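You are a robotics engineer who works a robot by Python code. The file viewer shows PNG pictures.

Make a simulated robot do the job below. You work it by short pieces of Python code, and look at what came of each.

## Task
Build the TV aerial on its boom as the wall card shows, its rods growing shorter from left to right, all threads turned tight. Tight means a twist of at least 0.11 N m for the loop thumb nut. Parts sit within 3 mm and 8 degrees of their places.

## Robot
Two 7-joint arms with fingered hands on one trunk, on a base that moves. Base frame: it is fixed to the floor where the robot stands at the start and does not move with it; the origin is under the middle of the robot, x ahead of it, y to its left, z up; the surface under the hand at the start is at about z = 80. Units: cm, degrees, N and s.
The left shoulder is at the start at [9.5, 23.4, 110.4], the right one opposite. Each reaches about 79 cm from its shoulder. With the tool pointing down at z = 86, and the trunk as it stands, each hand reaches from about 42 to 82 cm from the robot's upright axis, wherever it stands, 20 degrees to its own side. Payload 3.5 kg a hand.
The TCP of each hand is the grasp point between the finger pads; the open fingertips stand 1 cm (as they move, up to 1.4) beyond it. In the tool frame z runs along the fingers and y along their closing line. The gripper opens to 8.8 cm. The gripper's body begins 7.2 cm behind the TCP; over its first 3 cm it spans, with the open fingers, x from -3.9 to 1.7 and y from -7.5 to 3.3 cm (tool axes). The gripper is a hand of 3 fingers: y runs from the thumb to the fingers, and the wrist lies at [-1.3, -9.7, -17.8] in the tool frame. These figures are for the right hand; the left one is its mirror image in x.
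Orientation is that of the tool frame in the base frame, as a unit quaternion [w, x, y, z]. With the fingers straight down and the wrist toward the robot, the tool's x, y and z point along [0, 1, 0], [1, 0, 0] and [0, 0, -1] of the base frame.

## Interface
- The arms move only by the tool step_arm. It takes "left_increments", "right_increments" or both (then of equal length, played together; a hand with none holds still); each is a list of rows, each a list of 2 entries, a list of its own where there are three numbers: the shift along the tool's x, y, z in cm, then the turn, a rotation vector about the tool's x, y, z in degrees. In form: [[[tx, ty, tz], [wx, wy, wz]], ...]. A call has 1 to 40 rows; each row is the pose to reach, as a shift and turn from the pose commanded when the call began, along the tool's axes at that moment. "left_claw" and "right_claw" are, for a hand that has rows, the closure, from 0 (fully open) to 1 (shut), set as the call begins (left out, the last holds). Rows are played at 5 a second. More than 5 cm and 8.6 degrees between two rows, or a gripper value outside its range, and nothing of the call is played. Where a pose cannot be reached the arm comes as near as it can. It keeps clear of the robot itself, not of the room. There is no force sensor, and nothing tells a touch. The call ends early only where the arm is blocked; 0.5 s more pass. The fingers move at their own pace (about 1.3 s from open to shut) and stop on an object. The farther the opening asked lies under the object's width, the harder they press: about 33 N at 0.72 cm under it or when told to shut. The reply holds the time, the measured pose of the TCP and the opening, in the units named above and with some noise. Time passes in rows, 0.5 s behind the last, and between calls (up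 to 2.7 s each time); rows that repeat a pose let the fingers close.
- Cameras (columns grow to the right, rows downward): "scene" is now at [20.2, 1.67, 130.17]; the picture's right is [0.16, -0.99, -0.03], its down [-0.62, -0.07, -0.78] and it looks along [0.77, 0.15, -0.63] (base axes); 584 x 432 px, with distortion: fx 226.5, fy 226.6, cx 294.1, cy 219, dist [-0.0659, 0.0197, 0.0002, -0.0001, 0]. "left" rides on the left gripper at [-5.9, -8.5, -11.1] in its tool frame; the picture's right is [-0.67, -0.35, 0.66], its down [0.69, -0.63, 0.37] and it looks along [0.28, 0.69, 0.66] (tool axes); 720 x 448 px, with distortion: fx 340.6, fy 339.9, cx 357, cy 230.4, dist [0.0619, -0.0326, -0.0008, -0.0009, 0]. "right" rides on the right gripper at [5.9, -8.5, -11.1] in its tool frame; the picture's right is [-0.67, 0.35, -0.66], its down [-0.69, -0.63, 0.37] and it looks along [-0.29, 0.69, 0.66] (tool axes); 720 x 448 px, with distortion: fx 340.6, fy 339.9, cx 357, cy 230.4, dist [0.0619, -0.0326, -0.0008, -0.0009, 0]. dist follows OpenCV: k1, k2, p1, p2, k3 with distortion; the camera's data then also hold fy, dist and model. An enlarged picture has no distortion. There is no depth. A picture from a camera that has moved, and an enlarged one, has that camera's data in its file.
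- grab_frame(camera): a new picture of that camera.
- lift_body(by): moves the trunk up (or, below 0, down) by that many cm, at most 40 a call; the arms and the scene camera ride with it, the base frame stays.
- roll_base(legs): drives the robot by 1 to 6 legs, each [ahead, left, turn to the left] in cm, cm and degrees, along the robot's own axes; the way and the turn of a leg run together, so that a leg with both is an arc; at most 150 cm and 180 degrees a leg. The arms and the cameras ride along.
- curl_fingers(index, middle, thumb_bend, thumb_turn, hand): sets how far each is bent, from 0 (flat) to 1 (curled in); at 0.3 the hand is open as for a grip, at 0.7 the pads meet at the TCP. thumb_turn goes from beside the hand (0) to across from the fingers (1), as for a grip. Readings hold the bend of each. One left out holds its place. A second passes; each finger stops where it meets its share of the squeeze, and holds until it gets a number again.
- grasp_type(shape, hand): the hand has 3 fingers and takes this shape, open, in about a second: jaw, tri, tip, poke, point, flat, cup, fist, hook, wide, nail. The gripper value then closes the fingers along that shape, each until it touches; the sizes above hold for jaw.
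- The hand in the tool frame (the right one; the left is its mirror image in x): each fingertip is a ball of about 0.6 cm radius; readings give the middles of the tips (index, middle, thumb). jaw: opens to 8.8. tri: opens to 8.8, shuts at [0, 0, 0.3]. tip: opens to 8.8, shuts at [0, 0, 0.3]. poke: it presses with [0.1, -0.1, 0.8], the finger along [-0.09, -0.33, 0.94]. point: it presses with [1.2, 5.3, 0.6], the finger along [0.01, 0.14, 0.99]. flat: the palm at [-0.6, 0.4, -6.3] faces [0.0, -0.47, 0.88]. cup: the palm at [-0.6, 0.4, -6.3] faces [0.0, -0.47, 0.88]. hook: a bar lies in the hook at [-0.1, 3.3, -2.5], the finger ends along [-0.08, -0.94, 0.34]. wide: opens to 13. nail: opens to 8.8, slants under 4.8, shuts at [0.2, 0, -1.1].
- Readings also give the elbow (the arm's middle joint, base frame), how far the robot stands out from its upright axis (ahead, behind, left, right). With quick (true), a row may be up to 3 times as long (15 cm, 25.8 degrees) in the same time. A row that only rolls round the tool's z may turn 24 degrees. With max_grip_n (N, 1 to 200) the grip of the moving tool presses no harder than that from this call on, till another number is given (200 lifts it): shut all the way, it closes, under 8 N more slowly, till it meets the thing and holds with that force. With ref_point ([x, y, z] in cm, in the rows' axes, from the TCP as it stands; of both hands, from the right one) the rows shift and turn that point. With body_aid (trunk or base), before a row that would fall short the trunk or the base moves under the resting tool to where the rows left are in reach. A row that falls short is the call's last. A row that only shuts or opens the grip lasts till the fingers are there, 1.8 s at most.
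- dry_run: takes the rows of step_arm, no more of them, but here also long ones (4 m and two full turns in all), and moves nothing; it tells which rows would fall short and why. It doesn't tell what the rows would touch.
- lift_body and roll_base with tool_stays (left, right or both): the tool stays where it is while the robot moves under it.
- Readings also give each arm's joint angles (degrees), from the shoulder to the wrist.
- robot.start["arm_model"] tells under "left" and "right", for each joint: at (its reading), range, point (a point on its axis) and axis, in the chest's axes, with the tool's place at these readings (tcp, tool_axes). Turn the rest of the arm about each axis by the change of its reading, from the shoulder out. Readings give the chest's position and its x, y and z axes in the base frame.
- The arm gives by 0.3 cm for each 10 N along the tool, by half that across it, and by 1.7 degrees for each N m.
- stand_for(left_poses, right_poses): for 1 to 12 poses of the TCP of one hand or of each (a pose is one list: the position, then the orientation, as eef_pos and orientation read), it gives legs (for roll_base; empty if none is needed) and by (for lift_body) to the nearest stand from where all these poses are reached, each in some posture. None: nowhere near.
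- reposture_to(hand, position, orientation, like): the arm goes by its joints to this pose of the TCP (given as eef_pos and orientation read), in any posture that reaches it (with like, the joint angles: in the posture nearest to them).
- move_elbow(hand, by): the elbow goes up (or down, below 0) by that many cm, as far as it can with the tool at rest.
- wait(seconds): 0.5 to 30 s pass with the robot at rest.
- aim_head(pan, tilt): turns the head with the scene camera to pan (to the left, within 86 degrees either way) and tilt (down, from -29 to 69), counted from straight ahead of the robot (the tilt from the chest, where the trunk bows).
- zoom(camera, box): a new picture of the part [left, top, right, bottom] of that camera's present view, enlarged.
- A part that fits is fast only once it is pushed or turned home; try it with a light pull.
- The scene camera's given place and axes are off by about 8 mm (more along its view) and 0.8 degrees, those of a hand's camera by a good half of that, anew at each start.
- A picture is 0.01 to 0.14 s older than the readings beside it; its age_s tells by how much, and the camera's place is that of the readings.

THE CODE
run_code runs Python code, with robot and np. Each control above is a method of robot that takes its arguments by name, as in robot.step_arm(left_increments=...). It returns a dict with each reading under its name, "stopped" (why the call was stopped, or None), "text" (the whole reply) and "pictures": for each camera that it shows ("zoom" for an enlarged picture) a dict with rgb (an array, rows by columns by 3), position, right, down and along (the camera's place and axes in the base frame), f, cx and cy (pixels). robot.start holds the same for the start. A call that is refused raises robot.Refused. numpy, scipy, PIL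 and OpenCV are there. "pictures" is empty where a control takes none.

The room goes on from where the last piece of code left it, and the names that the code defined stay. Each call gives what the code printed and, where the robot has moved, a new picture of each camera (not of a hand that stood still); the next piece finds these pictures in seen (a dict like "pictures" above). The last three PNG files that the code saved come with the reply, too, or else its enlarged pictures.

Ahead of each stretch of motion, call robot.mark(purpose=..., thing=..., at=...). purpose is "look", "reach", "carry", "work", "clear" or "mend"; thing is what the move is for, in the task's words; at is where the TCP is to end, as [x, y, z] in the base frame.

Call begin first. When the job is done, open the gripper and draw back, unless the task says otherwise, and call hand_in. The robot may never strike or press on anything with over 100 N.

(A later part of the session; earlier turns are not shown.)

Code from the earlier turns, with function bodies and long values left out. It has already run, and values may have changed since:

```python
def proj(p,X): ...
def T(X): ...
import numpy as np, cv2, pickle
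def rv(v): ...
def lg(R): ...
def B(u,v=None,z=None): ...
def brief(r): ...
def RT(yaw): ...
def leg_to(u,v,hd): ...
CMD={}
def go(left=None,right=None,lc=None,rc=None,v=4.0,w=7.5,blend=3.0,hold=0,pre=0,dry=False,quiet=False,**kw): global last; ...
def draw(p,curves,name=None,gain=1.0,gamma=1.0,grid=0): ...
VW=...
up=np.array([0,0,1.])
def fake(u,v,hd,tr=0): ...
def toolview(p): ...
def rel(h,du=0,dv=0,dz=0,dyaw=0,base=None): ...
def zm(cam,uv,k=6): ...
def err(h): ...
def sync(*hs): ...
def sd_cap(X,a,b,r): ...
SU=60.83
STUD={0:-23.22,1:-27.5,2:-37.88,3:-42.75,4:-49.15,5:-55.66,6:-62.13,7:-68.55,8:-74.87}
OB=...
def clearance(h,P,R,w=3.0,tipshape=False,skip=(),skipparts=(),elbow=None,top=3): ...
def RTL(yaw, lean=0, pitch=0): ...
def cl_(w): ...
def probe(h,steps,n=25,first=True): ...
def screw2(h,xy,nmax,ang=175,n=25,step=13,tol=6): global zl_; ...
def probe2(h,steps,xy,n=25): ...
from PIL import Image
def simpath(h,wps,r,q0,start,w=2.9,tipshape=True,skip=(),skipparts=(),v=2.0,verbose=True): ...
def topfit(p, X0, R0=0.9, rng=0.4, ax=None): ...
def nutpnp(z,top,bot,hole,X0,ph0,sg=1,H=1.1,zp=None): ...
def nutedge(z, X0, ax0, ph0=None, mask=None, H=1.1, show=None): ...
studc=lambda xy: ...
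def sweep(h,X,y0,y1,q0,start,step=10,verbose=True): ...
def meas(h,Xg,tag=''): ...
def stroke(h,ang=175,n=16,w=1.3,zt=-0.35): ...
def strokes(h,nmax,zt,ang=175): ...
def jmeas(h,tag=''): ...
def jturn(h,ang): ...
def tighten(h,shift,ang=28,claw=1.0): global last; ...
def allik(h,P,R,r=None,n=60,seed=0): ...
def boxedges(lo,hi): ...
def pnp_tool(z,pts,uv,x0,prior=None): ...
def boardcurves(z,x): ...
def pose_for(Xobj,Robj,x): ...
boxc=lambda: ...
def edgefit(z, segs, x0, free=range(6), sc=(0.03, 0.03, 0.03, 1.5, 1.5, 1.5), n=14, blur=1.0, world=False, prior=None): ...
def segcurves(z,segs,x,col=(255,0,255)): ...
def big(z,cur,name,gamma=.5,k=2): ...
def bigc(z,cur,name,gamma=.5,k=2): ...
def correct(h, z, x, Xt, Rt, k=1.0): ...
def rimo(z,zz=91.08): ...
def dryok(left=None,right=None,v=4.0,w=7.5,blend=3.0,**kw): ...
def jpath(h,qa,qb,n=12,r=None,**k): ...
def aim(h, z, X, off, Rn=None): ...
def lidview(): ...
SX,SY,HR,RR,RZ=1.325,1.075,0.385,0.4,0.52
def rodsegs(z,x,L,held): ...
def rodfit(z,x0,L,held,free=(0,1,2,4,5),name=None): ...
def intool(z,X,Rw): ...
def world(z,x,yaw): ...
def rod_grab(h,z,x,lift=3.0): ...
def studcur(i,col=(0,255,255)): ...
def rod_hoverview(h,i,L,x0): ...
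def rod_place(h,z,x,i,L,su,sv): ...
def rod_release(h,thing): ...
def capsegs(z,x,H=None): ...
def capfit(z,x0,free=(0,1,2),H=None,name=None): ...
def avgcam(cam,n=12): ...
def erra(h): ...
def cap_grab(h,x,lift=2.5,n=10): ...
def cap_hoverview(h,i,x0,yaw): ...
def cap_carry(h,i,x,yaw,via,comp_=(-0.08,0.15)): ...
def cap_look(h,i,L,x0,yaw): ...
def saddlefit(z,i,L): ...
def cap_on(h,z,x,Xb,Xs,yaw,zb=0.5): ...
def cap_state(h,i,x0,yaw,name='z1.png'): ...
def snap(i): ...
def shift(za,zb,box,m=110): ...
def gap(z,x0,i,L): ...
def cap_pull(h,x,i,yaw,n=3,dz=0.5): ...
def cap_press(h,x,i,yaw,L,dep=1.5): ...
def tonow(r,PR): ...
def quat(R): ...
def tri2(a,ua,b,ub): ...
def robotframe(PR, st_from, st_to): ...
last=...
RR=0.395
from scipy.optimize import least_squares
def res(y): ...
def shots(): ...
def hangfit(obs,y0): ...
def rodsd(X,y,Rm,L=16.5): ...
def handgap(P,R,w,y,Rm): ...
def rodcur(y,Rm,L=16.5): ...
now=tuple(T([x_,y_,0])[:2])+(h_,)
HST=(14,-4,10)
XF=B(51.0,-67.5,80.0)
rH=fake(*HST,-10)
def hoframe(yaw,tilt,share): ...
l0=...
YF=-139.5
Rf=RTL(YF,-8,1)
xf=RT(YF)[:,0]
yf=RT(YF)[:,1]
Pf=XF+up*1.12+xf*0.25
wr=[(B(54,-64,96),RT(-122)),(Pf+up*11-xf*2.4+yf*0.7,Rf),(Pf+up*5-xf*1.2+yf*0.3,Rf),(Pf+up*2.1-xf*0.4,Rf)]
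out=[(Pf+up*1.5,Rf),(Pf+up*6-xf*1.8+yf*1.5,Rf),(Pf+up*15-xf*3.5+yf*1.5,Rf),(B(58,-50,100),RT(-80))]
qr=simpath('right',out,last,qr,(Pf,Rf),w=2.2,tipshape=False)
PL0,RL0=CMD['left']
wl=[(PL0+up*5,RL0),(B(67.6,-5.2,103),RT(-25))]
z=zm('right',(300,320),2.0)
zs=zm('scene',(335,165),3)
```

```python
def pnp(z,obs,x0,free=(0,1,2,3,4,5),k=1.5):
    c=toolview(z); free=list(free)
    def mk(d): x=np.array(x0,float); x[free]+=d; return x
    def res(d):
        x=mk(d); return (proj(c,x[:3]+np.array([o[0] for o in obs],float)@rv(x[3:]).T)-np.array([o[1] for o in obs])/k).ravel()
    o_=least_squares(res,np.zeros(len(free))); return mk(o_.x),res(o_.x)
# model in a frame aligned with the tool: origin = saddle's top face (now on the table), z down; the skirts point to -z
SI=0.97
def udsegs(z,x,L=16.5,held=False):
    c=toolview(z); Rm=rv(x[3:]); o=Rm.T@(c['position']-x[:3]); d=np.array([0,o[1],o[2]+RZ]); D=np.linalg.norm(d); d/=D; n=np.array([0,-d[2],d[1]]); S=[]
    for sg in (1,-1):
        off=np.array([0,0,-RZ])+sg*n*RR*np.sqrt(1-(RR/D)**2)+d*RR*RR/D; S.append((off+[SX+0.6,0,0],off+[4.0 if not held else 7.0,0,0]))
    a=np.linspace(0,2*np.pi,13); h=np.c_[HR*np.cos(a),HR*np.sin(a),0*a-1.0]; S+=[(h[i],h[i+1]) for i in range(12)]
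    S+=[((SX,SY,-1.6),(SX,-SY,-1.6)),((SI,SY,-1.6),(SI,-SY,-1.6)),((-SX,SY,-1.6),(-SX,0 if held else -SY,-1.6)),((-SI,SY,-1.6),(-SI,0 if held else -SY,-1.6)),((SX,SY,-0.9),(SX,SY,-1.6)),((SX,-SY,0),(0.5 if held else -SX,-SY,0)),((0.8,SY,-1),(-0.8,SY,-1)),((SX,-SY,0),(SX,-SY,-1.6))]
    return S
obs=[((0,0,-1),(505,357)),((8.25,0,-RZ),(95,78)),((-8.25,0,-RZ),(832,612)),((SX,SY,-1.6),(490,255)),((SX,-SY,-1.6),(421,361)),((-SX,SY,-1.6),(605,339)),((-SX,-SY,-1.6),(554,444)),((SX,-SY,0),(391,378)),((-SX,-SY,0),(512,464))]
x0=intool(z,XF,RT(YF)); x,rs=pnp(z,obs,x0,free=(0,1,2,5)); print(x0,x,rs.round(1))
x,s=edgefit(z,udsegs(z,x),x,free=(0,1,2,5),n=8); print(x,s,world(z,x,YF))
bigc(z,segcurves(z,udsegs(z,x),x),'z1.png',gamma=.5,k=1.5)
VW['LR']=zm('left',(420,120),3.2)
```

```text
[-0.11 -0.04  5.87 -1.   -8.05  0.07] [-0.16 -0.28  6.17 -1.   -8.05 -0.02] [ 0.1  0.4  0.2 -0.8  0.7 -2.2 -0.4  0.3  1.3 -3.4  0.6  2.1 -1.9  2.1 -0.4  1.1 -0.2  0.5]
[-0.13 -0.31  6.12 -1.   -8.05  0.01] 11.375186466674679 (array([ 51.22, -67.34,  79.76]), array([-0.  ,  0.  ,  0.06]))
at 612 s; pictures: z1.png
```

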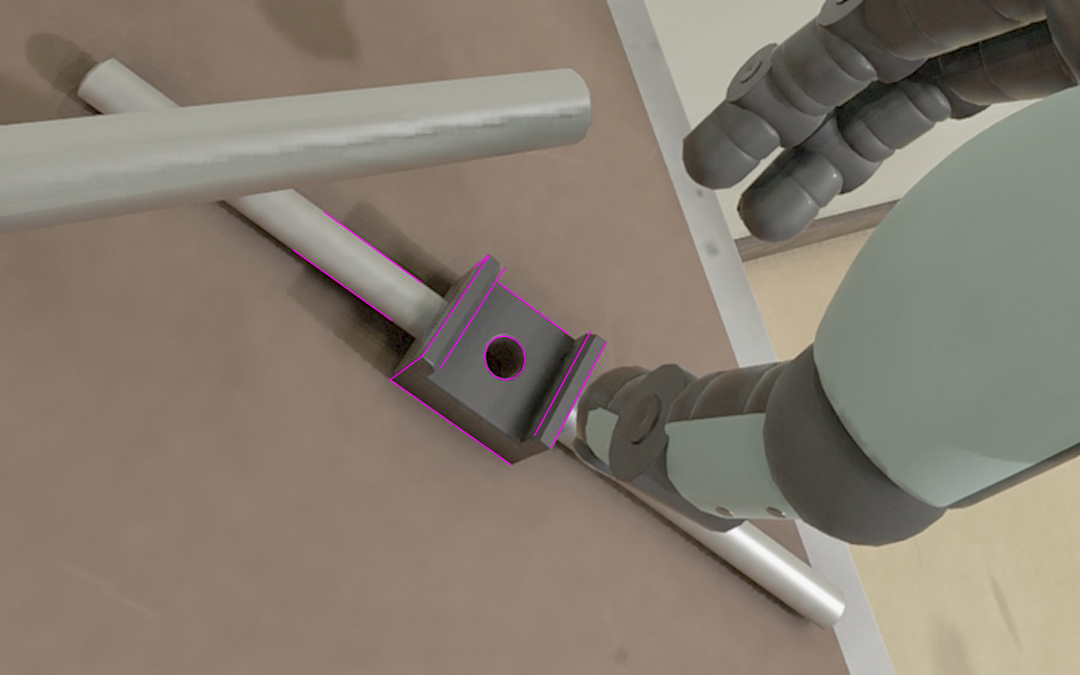

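```python
SI=1.05
c=toolview(z); d=x[:3]-c['position']; xm=x.copy(); xm[:3]-=d/d[2]*0.08
Pc,Rc=CMD['right']; Xc=Pc+Rc@xm[:3]     # saddle in command space
Pg_=Xc+up*1.15+xf*0.25+yf*0.1
go(right=[(Pg_+up*2.1-xf*0.4,Rf),(Pg_,Rf)],v=1.2,blend=0.8)
z=zm('right',(325,305),2.5); x1=np.r_[Rf.T@(Xc-Pg_),x[3:]]; x,s=edgefit(z,udsegs(z,x1,held=True),x1,free=(0,1,2,5),n=10); print(x1,x,s,world(z,x,YF),last['right_fingertips'])
bigc(z,segcurves(z,udsegs(z,x,held=True),x),'z1.png',gamma=.5,k=1.5)
zs=zm('scene',(353,190),12); Image.fromarray(draw(zs,[],gamma=.5)).resize((876,654)).save('z2.png')
```

```text
t=614.0 stop=None
 left: T=[ 67.53  -5.3  102.99] rot=[ -0.3   0.  -25.2] w=3.13 q=[134, 88, -70, 122, 129, -105, 93] elb=[ 56.  27. 112.]
 right: T=[ 51.16 -67.78  81.29] rot=[   7.1   -7.7 -139.1] w=3.29 q=[128, 84, -117, 97, -136, 122, -66] elb=[ 28. -61. 109.]
 base T=[13.77 -7.82] hd=-4.0 chest=[ 22.04 -10.31  97.87] cx=[0.9255, -0.0672, -0.3727] travel=[-7.5, 38.0] out=[65.4, 26.5, 52.9, 54.0]
  err right [ 0.09 -0.28  0.  ] [0.05 0.01 0.03]
[-0.41 -0.08  1.11 -1.   -8.05  0.01] [-0.35 -0.17  1.25 -1.   -8.05  0.15] 12.122399336055118 (array([ 51.32, -67.49,  80.01]), array([ 0.1 , -0.14, -0.08])) [[0.46, 2.29, 0.3], [-0.98, 2.31, 0.42], [-0.04, -2.35, 0.21]]
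at 614 s; pictures: scene, right, z1.png, z2.png
```

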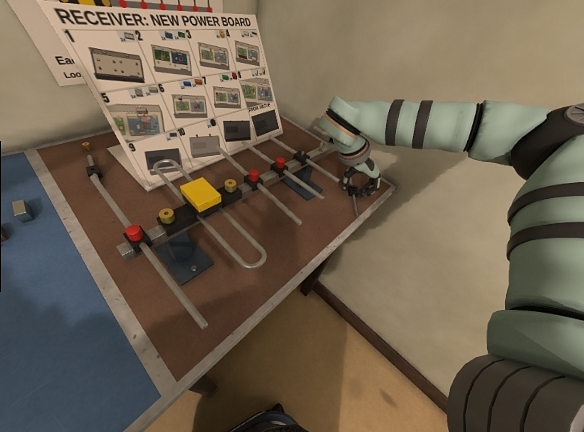

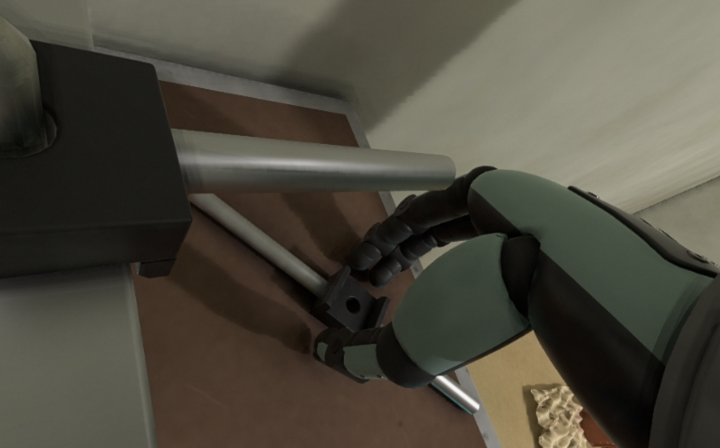

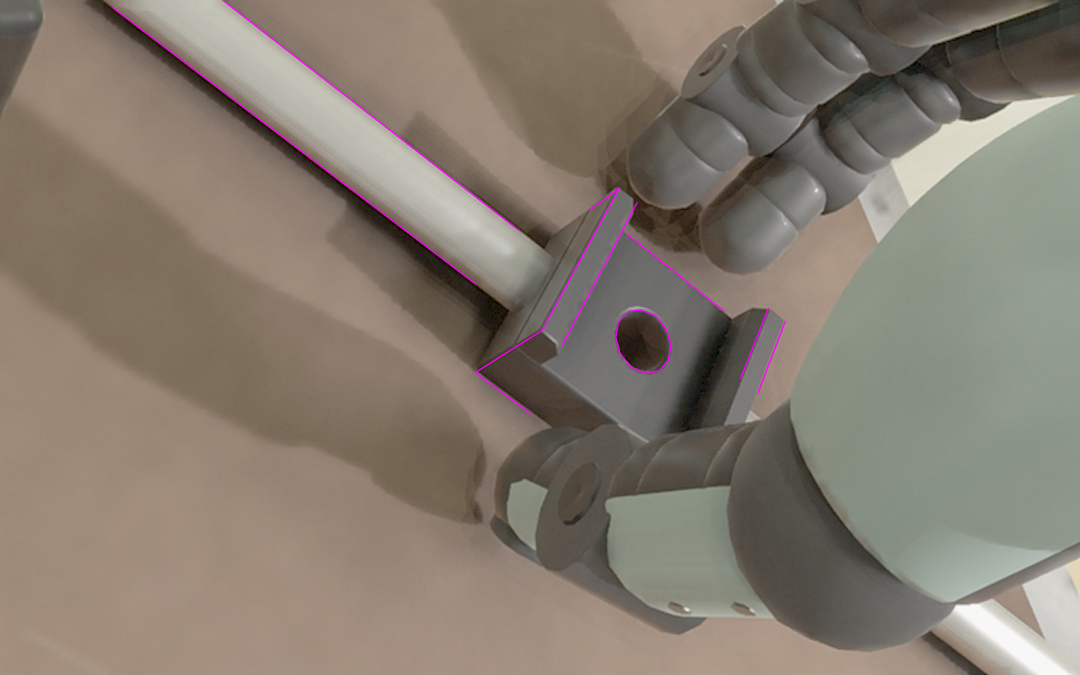

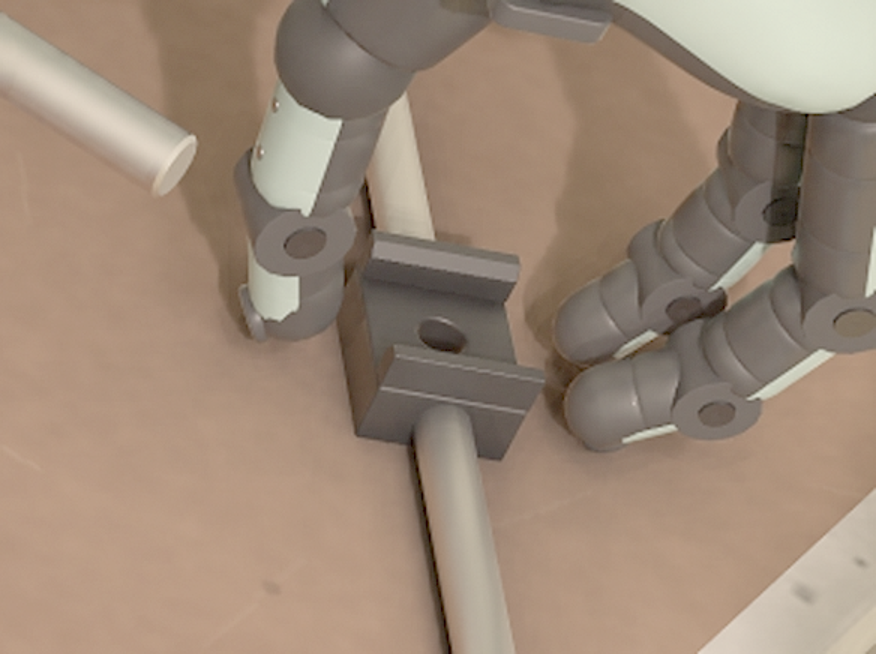

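```python
go(right=[(CMD['right'][0]-up*0.15-yf*0.08,Rf)],v=0.5,quiet=True)
go(right=[rel('right',dz=1.5)],rc=cl_(1.6),pre=3,v=0.8,max_grip_n=200,quiet=True)
print(last['right_fingertips'],last['right_gripper_width'])
z=zm('right',(325,305),2.5); x1=x+[0,0.08,-0.15,0,0,0]; xU,s=edgefit(z,udsegs(z,x1,held=True),x1,free=(0,1,2,3,4,5),n=12); print(xU,s,world(z,xU,YF))
bigc(z,segcurves(z,udsegs(z,xU,held=True),xU),'z1.png',gamma=.5,k=1.5)
zs=zm('scene',(353,186),12); Image.fromarray(draw(zs,[],gamma=.5)).resize((876,654)).save('z2.png')
```

```text
[[0.48, 1.19, 0.33], [-0.9, 1.31, 0.28], [-0.06, -1.12, 0.19]] 1.33
[-0.36 -0.12  1.11  1.33 -5.8  -2.29] 4.210491756968824 (array([ 51.25, -67.55,  81.54]), array([ 0.56, -3.2 ,  2.55]))
at 617 s; pictures: scene, right, z1.png, z2.png
```

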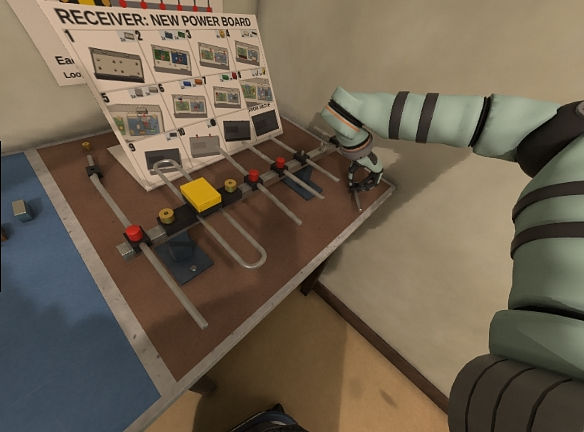

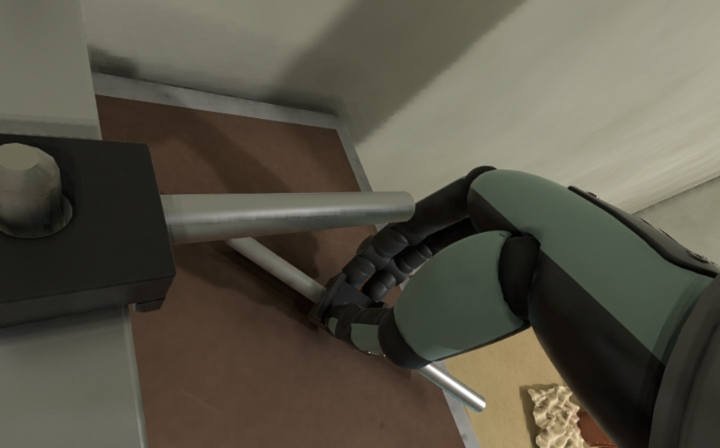

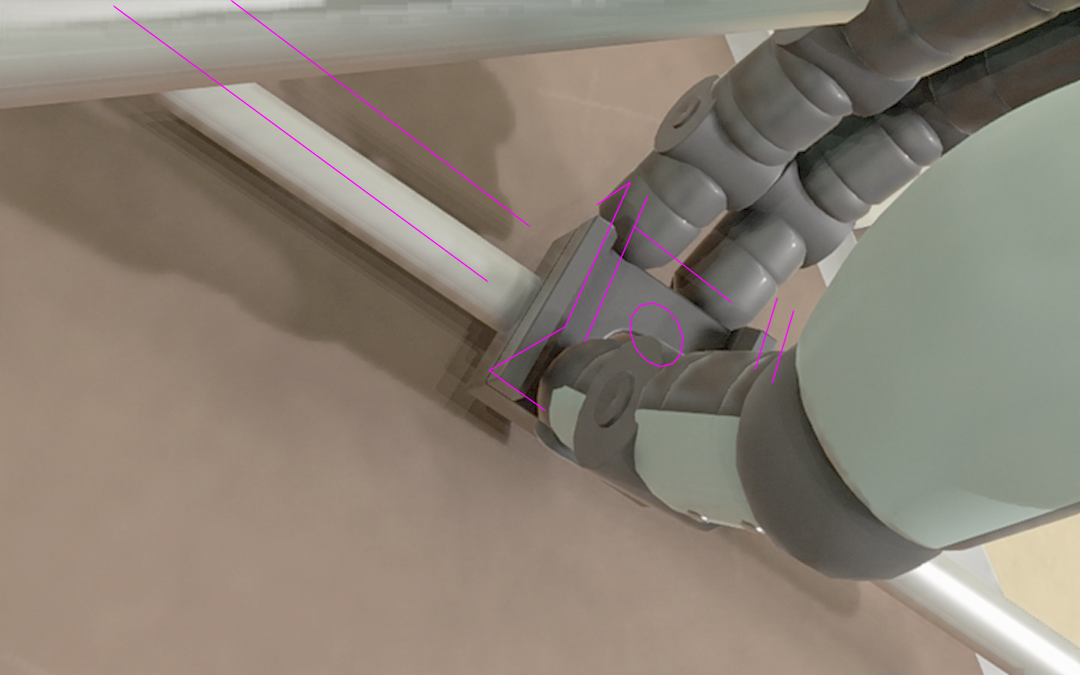

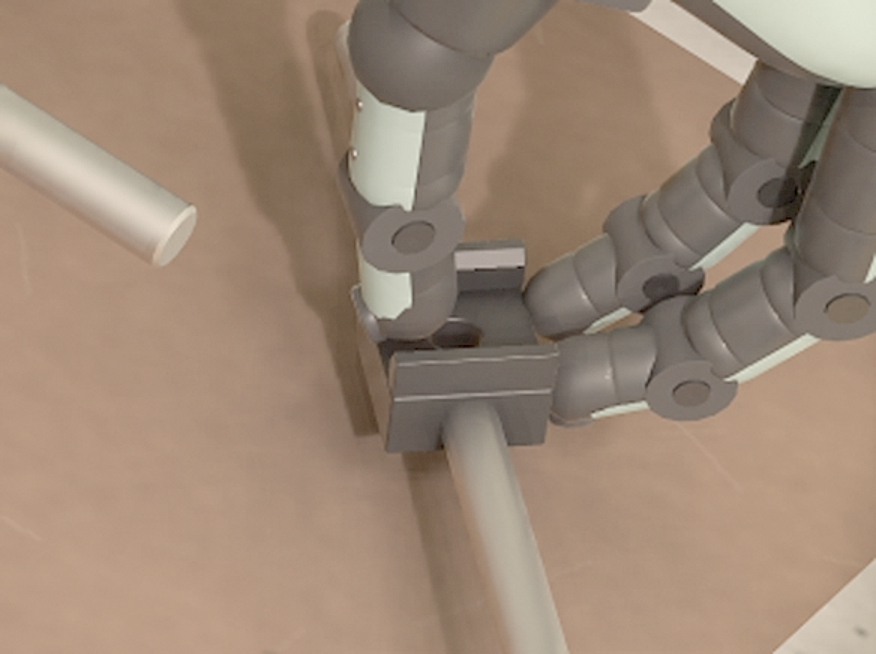

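```python
P,R=CMD['right']
go(right=[(P+B(-1.1,0.5,-0.25),R),(P+B(-1.1,0.5,-0.85),R)],v=0.5,blend=0.2,quiet=True)
go(right=[rel('right',dz=0.15)],rc=cl_(3.6),pre=2,quiet=True)
z=zm('right',(325,305),2.5); x1=intool(z,B(50.2,-67.0,80),RT(YF))
best=None
for dx in (-.3,0,.3):
    for dy in (-.4,-.2,0,.2,.4):
        for a in (-5,0,5):
            xx=x1+[dx,dy,0,0,0,a]; xx,s=edgefit(z,udsegs(z,xx),xx,free=(0,1,5),sc=(.06,.06,.03,1,1,1.5),blur=2.0,n=6)
            if best is None or s>best[1]: best=(xx,s)
x,s=edgefit(z,udsegs(z,best[0]),best[0],free=(0,1,2,5),n=10); print(x,s,world(z,x,YF),last['right_fingertips'])
bigc(z,segcurves(z,udsegs(z,x),x),'z1.png',gamma=.5,k=1.5)
zs=zm('scene',(355,188),8); Image.fromarray(draw(zs,[],gamma=.5)).resize((876,654)).save('z2.png')
```

```text
[ 0.24 -0.25  1.99 -1.24 -8.07 -2.16] 5.201145588188514 (array([ 50.74, -67.21,  80.06]), array([-0.14,  0.07,  2.16])) [[0.54, 2.36, 0.32], [-0.86, 2.44, 0.3], [-0.04, -2.53, 0.24]]
at 620 s; pictures: scene, right, z1.png, z2.png
```

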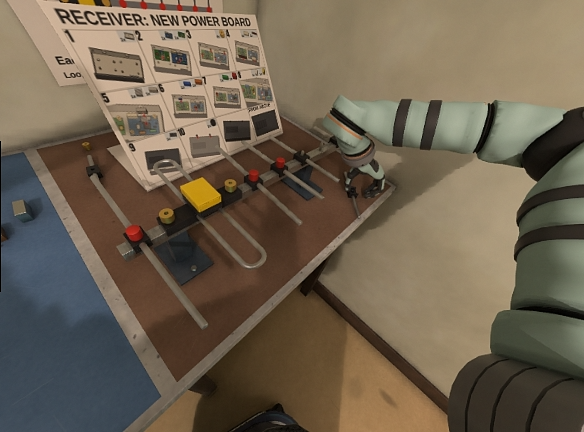

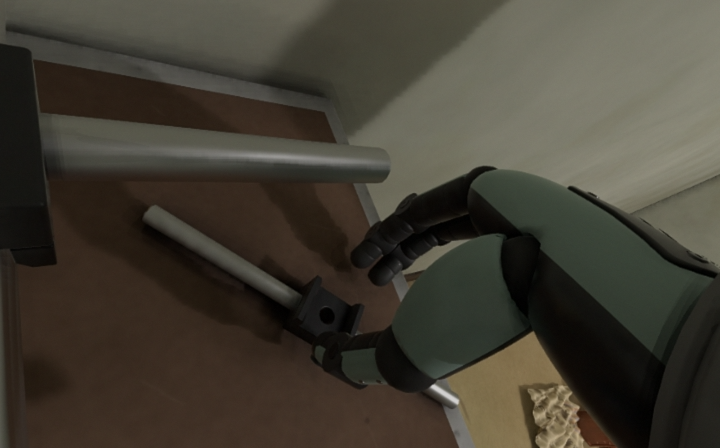

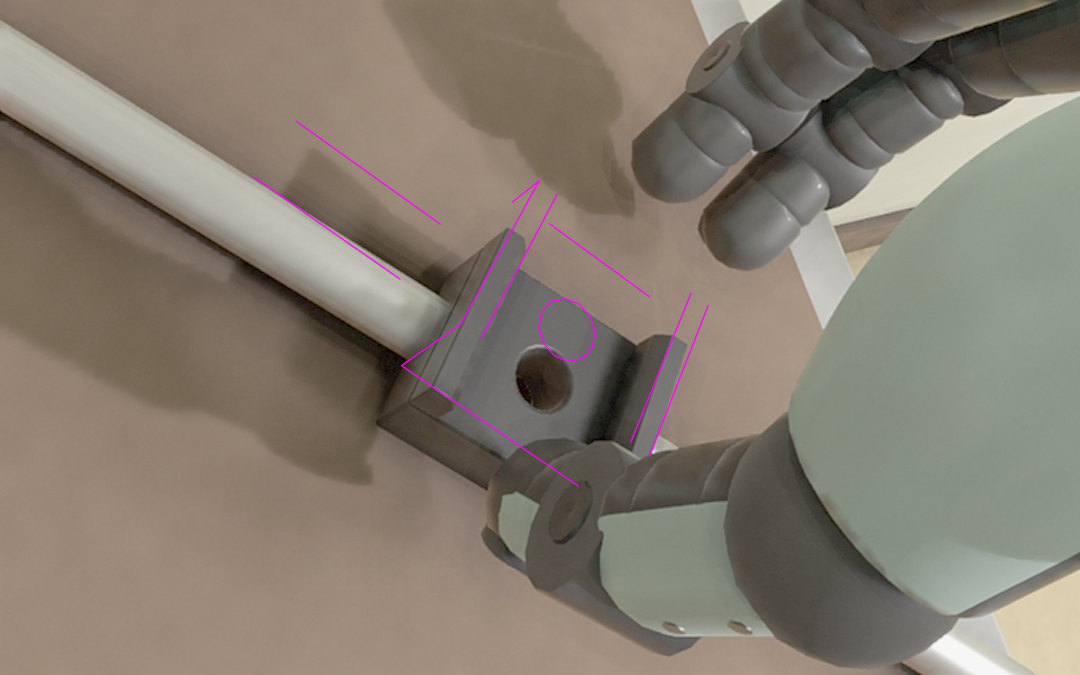

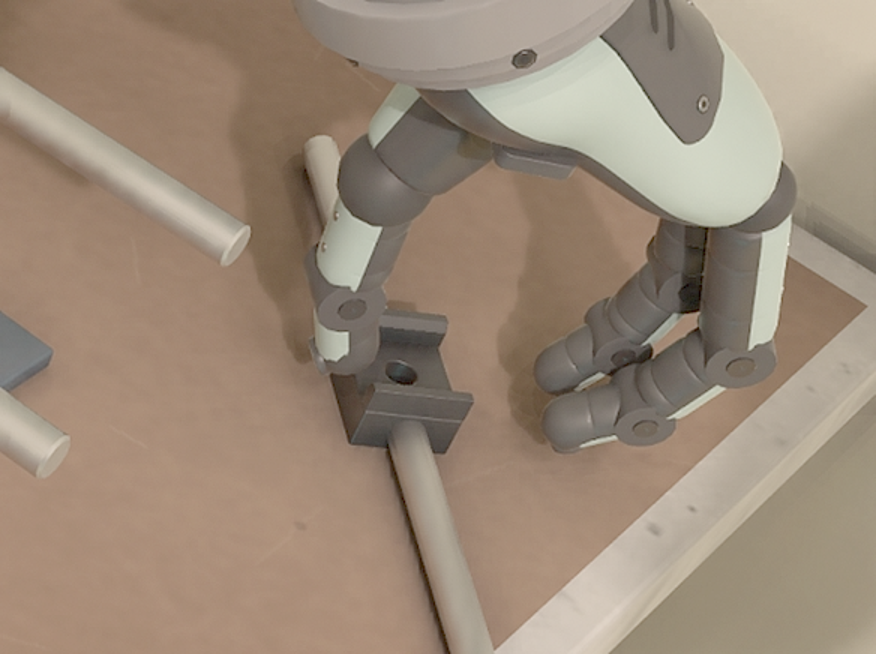

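```python
obs=[((0,0,-1),(543,378)),((SX,SY,-1.6),(509,228)),((-SX,SY,-1.6),(687,342)),((SX,-SY,0),(377,423))]
x,rs=pnp(z,obs,x1,free=(0,1,2,5)); print(x,rs.round(1))
x,s=edgefit(z,udsegs(z,x,held=True),x,free=(0,1,2,5),n=10); print(x,s,world(z,x,YF))
bigc(z,segcurves(z,udsegs(z,x),x),'z1.png',gamma=.5,k=1.5)
Xw,rw=world(z,x,YF)
for lean,pitch in ((-8,-4),(-5,-4),(-8,-6),(-10,-6)):
    Rn=RTL(YF+rw[2],lean,pitch); Pn=B(Xw[0],Xw[1],81.0)
    tips=np.array([[0.49,1.5,0.33],[-0.93,1.55,0.33],[0,-1.5,0.19]]); tips0=np.array([[0.5,2.3,0.31],[-0.9,2.35,0.36],[-0.04,-2.4,0.22]])
    print(lean,pitch,(tips@Rn.T)[:,2].round(2),(tips0@Rn.T)[:,2].round(2),clearance('right',Pn,Rn,3.4,False,skip=('table',),top=4))
```

```text
[ 0.13 -0.83  2.17 -1.24 -8.07 -5.6 ] [ 0.8 -0.5 -0.1 -0.1 -0.5  0.4 -0.3  0.2]
[ 0.15 -0.9   2.1  -1.24 -8.07 -5.17] 12.116444335809183 (array([ 51.19, -66.73,  79.95]), array([-0.33,  0.17,  5.17]))
-8 -4 [-0.15 -0.35 -0.29] [-0.08 -0.32 -0.39] [(0.18, 'studs', 'camera'), (1.42, 'rod5', 'wrist'), (2.21, 'boom', 'camera'), (2.22, 'rod7', 'palm')]
-5 -4 [-0.18 -0.3  -0.29] [-0.1  -0.27 -0.39] [(0.28, 'studs', 'camera'), (1.66, 'rod5', 'wrist'), (1.79, 'rod7', 'palm'), (1.97, 'boom', 'camera')]
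-8 -6 [-0.1  -0.29 -0.34] [ 0.   -0.24 -0.47] [(-0.05, 'studs', 'camera'), (1.01, 'rod5', 'wrist'), (1.85, 'boom', 'camera'), (2.2, 'rod7', 'palm')]
-10 -6 [-0.08 -0.33 -0.34] [ 0.02 -0.27 -0.47] [(-0.06, 'studs', 'camera'), (0.87, 'rod5', 'wrist'), (2.0, 'boom', 'camera'), (2.48, 'rod7', 'palm')]
at 620 s; pictures: z1.png
```

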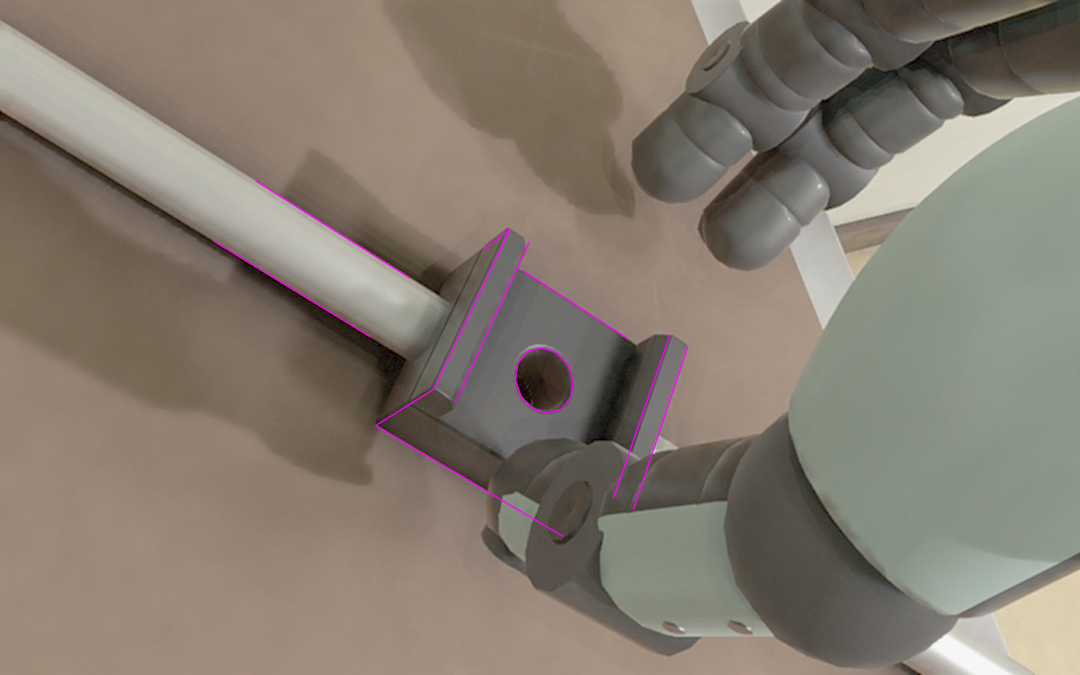

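```python
for yw in (-138,-141,-144):
  for lean,pitch in ((-6,-2),(-4,-2),(-4,-3.5),(-2,-2)):
    Rn=RTL(yw,lean,pitch); Pn=B(Xw[0],Xw[1],81.0)
    print(yw,lean,pitch,(tips@Rn.T)[:,2].round(2),(tips0@Rn.T)[:,2].round(2),clearance('right',Pn,Rn,3.4,False,skip=('table',),top=3))
```

```text
-138 -6 -2 [-0.22 -0.37 -0.24] [-0.18 -0.37 -0.31] [(0.89, 'studs', 'camera'), (1.99, 'rod7', 'palm'), (2.07, 'rod5', 'wrist')]
-138 -4 -2 [-0.24 -0.34 -0.24] [-0.19 -0.34 -0.31] [(1.05, 'studs', 'camera'), (1.69, 'rod7', 'palm'), (2.22, 'boom', 'camera')]
-138 -4 -3.5 [-0.2  -0.3  -0.28] [-0.13 -0.28 -0.37] [(0.87, 'studs', 'camera'), (1.66, 'rod7', 'palm'), (1.92, 'rod5', 'wrist')]
-138 -2 -2 [-0.26 -0.31 -0.24] [-0.21 -0.31 -0.3 ] [(1.24, 'studs', 'camera'), (1.39, 'rod7', 'palm'), (2.06, 'boom', 'camera')]
-141 -6 -2 [-0.22 -0.37 -0.24] [-0.18 -0.37 -0.31] [(1.28, 'studs', 'camera'), (1.94, 'rod7', 'palm'), (2.14, 'rod5', 'wrist')]
-141 -4 -2 [-0.24 -0.34 -0.24] [-0.19 -0.34 -0.31] [(1.48, 'studs', 'camera'), (1.64, 'rod7', 'palm'), (2.24, 'boom', 'camera')]
-141 -4 -3.5 [-0.2  -0.3  -0.28] [-0.13 -0.28 -0.37] [(1.31, 'studs', 'camera'), (1.64, 'rod7', 'palm'), (1.87, 'rod5', 'wrist')]
-141 -2 -2 [-0.26 -0.31 -0.24] [-0.21 -0.31 -0.3 ] [(1.34, 'rod7', 'palm'), (1.71, 'studs', 'camera'), (2.08, 'boom', 'camera')]
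-144 -6 -2 [-0.22 -0.37 -0.24] [-0.18 -0.37 -0.31] [(1.61, 'studs', 'wrist'), (1.89, 'rod7', 'palm'), (2.12, 'rod5', 'wrist')]
-144 -4 -2 [-0.24 -0.34 -0.24] [-0.19 -0.34 -0.31] [(1.59, 'rod7', 'palm'), (1.73, 'studs', 'wrist'), (2.24, 'rod5', 'wrist')]
-144 -4 -3.5 [-0.2  -0.3  -0.28] [-0.13 -0.28 -0.37] [(1.28, 'studs', 'wrist'), (1.58, 'rod7', 'palm'), (1.87, 'rod5', 'wrist')]
-144 -2 -2 [-0.26 -0.31 -0.24] [-0.21 -0.31 -0.3 ] [(1.29, 'rod7', 'palm'), (1.62, 'studs', 'camera'), (2.1, 'boom', 'camera')]
at 620 s; pictures: none, as the robot has not moved
```

```python
Rn=RTL(-140,-4,-3); Pc,Rc=CMD['right']; Xc=Pc+Rc@x[:3]
xf=RT(-140)[:,0]; yf=RT(-140)[:,1]
Pg_=Xc+up*0.99+xf*0.2+yf*0.08
go(right=[(Pg_+up*1.1,Rn),(Pg_,Rn)],v=0.7,w=3,blend=0.3,quiet=True)
z=zm('right',(325,305),2.5); x1=np.r_[Rn.T@(Xc-Pg_),lg(Rn.T@Rc@rv(x[3:]))]; x,s=edgefit(z,udsegs(z,x1,held=True),x1,free=(0,1,2,5),n=10); print(x1,x,s,world(z,x,YF),last['right_fingertips'],T(err('right')[0]))
print('tip heights',[round(float(-(rv(x[3:]).T@(np.array(f)-x[:3]))[2]),2) for f in last['right_fingertips']])
bigc(z,segcurves(z,udsegs(z,x,held=True),x),'z1.png',gamma=.5,k=1.5)
zs=zm('scene',(353,190),12); Image.fromarray(draw(zs,[],gamma=.5)).resize((876,654)).save('z2.png')
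```

```text
[-0.27 -0.13  0.97  2.59 -3.87 -5.83] [-0.24 -0.13  0.99  2.59 -3.87 -6.01] 11.565700102407622 (array([ 51.16, -66.77,  79.91]), array([-0.54,  0.13,  5.34])) [[0.54, 2.36, 0.32], [-0.86, 2.44, 0.3], [-0.04, -2.53, 0.24]] [ 0.11 -0.07  0.04]
tip heights [0.83, 0.75, 0.66]
at 622 s; pictures: scene, right, z1.png, z2.png
```

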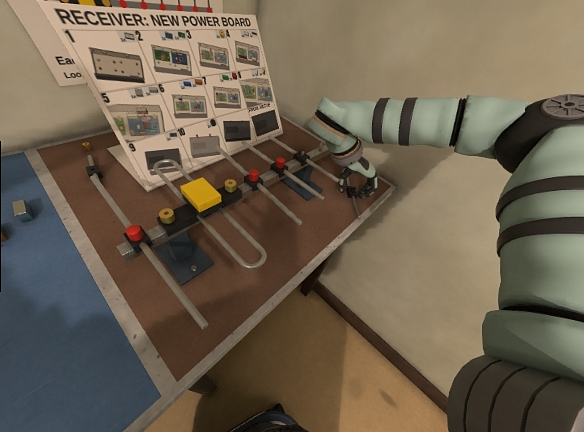

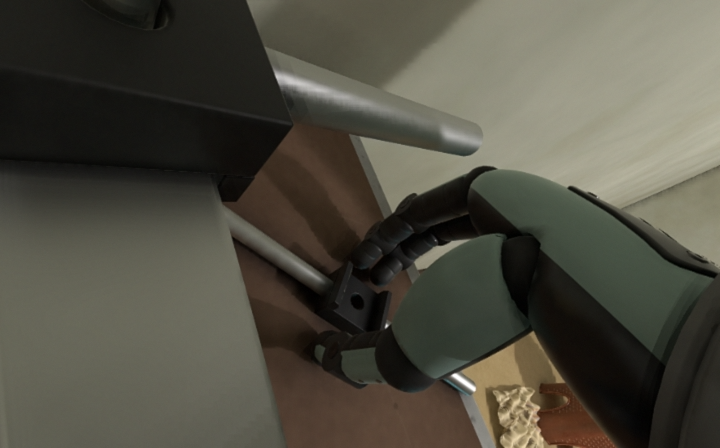

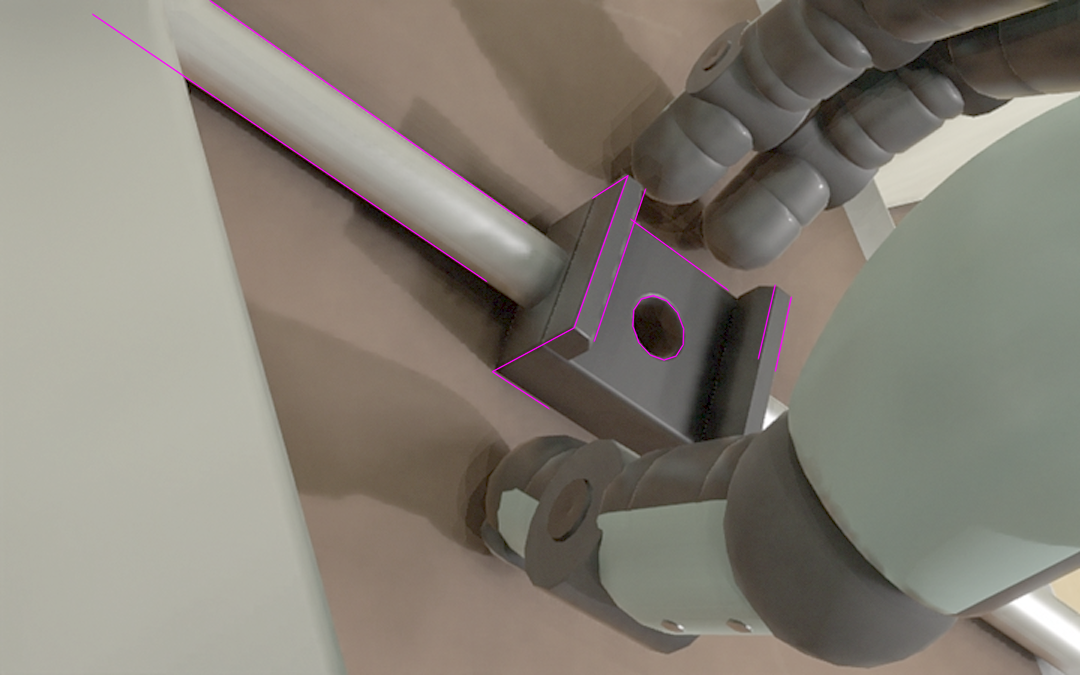

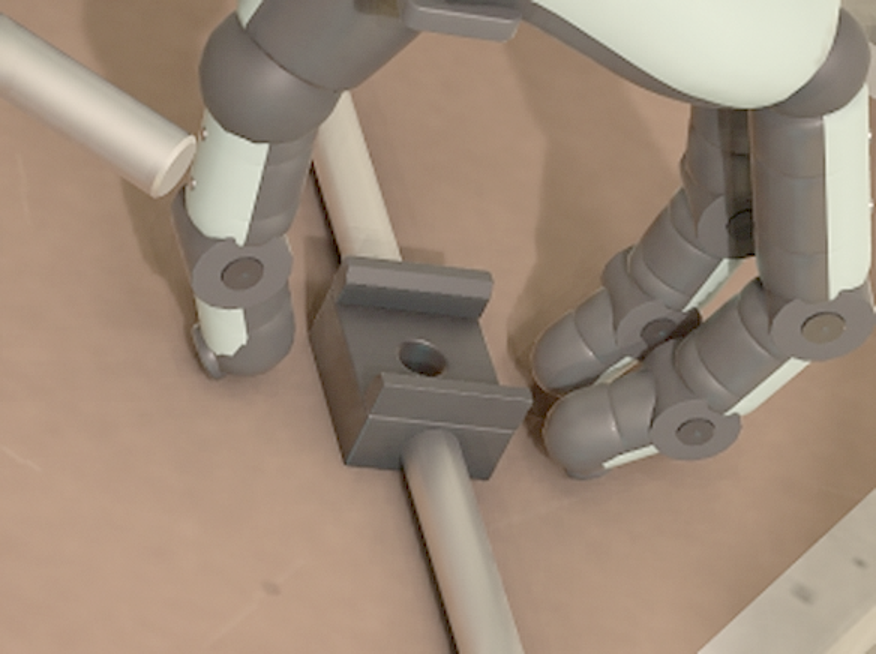

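```python
go(right=[(CMD['right'][0]-up*0.04,Rn)],rc=cl_(1.4),pre=3,max_grip_n=15,quiet=True)
print(last['right_fingertips'],last['right_gripper_width'])
go(right=[rel('right',dz=1.5)],v=0.6,quiet=True)
print(last['right_fingertips'],last['right_gripper_width'])
z=zm('right',(325,305),2.5); best=None
for a in (-6,-3,0):
  for dy in (-.15,0,.15):
    xx=x.copy(); xx[5]=a; xx[1]+=dy; xx,s=edgefit(z,udsegs(z,xx,held=True),xx,free=(0,1,2,3,4,5),n=12)
    if best is None or s>best[1]: best=(xx,s)
xU,s=best; print(xU,s,world(z,xU,YF))
print('tip heights',[round(float(-(rv(xU[3:]).T@(np.array(f)-xU[:3]))[2]),2) for f in last['right_fingertips']])
bigc(z,segcurves(z,udsegs(z,xU,held=True),xU),'z1.png',gamma=.5,k=1.5)
zs=zm('scene',(353,186),12); Image.fromarray(draw(zs,[],gamma=.5)).resize((876,654)).save('z2.png')
```

```text
[[0.45, 1.56, 0.34], [-0.87, 1.62, 0.32], [0.16, -1.35, 0.23]] 2.03
[[0.45, 1.56, 0.34], [-0.87, 1.62, 0.32], [0.16, -1.35, 0.23]] 2.02
[-0.22 -0.07  0.95  4.14 -4.85 -1.8 ] 11.068219841357333 (array([ 51.03, -67.06,  81.5 ]), array([ 1.35, -0.11,  1.17]))
tip heights [0.78, 0.69, 0.66]
at 625 s; pictures: scene, right, z1.png, z2.png
```

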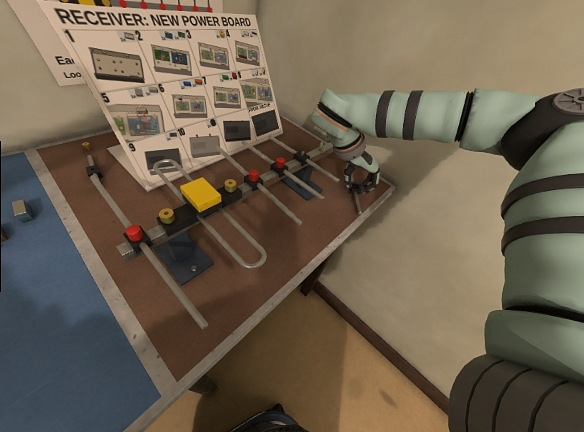

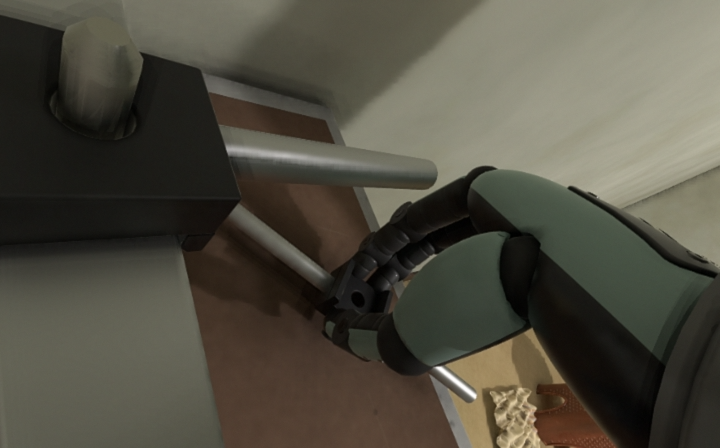

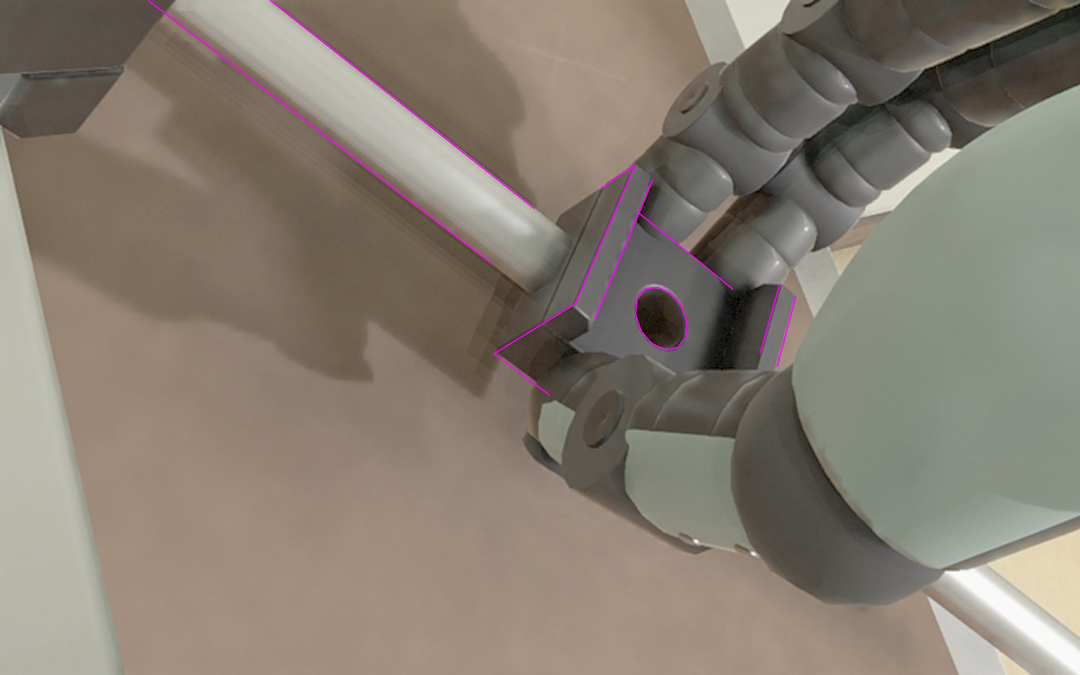

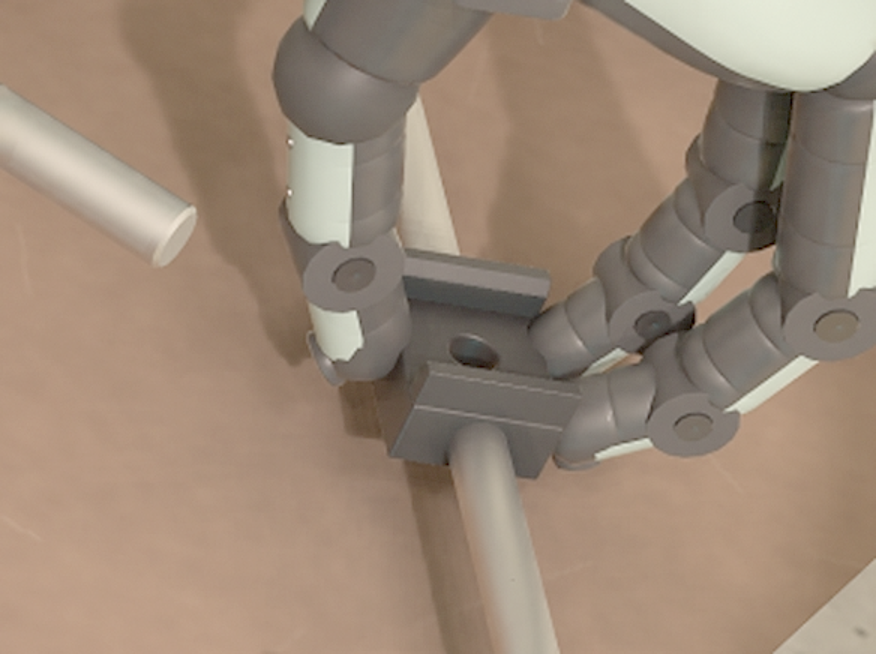

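```python
P,R=CMD['right']
out=[(P+up*2+yf*1.0,R),(P+up*6+yf*1.9-xf*1.0,R),(P+up*14+yf*1.6-xf*2.0,R),(B(57,-55,100),RT(-105)),(B(64,-40,102),RT(-55))]
qr=simpath('right',out,last,last['right_joint angles'],CMD['right'],w=2.2,tipshape=False)
HST=(5,0,15); rH=fake(*HST,-10)
def hoposes(XH,yaw_,tilt,share):
    Ro=hoframe(yaw_,tilt,share); Pr_,Rr_=pose_for(XH,Ro,xU); Rl=Ro@rv([0,180,0]); Xb=XH+Ro@np.array([3.6,0,-RZ]); return (Pr_,Rr_),(Xb-Rl@np.array([0,-0.05,0.15]),Rl)
st_=robotframe(out[-1],now,HST); l0=robotframe(CMD['left'],now,HST); print(T(st_[0]),T(l0[0]))
for XH,yaw_,tilt,share in ((B(64,-3,100),0,30,4),(B(64,-3,100),0,45,4),(B(64,-3,100),-8,40,4),(B(66,-3,98),0,55,4)):
    hr,hl=hoposes(XH,yaw_,tilt,share); pl_=(hl[0]-hl[1][:,2]*5,hl[1])
    print(yaw_,tilt)
    q2=simpath('right',[hr],rH,qr,st_,w=2.2,tipshape=False); q3=simpath('left',[pl_,hl],rH,last['left_joint angles'],l0,w=2.2,tipshape=False)
    print('  ',dryok(right=out+[tonow(rH,hr)]),dryok(left=[tonow(rH,pl_),tonow(rH,hl)]))
```

```text
right short 0.0 margin 11 q [152.0, 60.0, -101.0, 98.0, -125.0, 115.0, -120.0] elb [ 35. -51. 119.] [(1.85, 'table', 'thumbtip', 0), (2.01, 'rod7', 'thenar', 0), (2.59, 'studs', 'camera', 0)]
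[ 62.97 -14.07 102.  ] [ 55.05  20.   103.  ]
0 30
right short 0.0 margin 20 q [89.0, 74.0, -54.0, 120.0, -128.0, 28.0, -30.0] elb [ 39. -46.  99.] []
left short 0.0 margin 23 q [114.0, 64.0, -72.0, 107.0, 85.0, -31.0, 149.0] elb [ 44.  39. 106.] []
   (30, 'every row is in reach') (16, 'every row is in reach')
0 45
right short 0.0 margin 20 q [95.0, 74.0, -57.0, 116.0, -104.0, 35.0, -42.0] elb [ 40. -46. 101.] []
left short 0.0 margin 23 q [118.0, 63.0, -76.0, 101.0, 110.0, -37.0, 143.0] elb [ 44.  38. 107.] []
   (30, 'every row is in reach') (16, 'every row is in reach')
-8 40
right short 0.0 margin 20 q [93.0, 74.0, -56.0, 123.0, -134.0, 40.0, -17.0] elb [ 40. -46. 101.] []
left short 0.0 margin 24 q [115.0, 62.0, -73.0, 97.0, 122.0, -37.0, 121.0] elb [ 45.  38. 106.] []
   (30, 'every row is in reach') (16, 'every row is in reach')
0 55
right short 0.0 margin 20 q [94.0, 70.0, -56.0, 108.0, -92.0, 42.0, -52.0] elb [ 41. -44. 100.] []
left short 0.0 margin 24 q [116.0, 59.0, -77.0, 92.0, 124.0, -43.0, 137.0] elb [ 45.  37. 106.] []
   (30, 'every row is in reach') (17, 'every row is in reach')
at 625 s; pictures: scene
```

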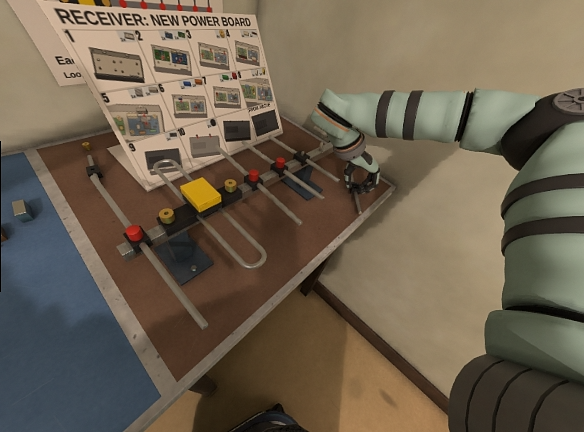

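```python
go(right=out[:3],v=2.0,blend=1.5,quiet=True)
go(right=out[3:],v=3.5,quiet=True)
z=zm('right',(325,305),2.5); xx,s=edgefit(z,udsegs(z,xU,held=True),xU,free=(0,1,2,3,4,5),n=12); print(xx,s,last['right_gripper_width'],last['right_joint angles'])
if last['right_gripper_width']>1.8 and not last['stopped']:
    xU=xx
    last=robot.roll_base(legs=[leg_to(*HST)]); last=robot.grasp_type(shape='jaw',hand='left'); sync(); brief(last)
```

```text
[-0.21 -0.05  0.97  3.01 -4.5  -0.99] 9.046381013242119 1.91 [152.4, 60.5, -100.6, 99.0, -126.1, 116.6, -120.3]
t=633.2 stop=None
 left: T=[ 55.27  20.32 103.01] rot=[-0.2 -0.  -5.9] w=7.97 q=[134, 88, -70, 122, 129, -105, 93] elb=[ 33.  47. 112.]
 right: T=[ 63.38 -14.02 102.22] rot=[  0.1  -0.1 -35.6] w=1.91 q=[152, 60, -100, 99, -126, 116, -121] elb=[ 39. -34. 119.]
 base T=[5.29 0.3 ] hd=15.1 chest=[13.98  0.4  97.87] cx=[0.8958, 0.2417, -0.3729] travel=[-7.5, 38.0] out=[61.9, 26.3, 53.0, 41.4]
at 633 s; pictures: scene, right, left, 1524_zoom.png
```

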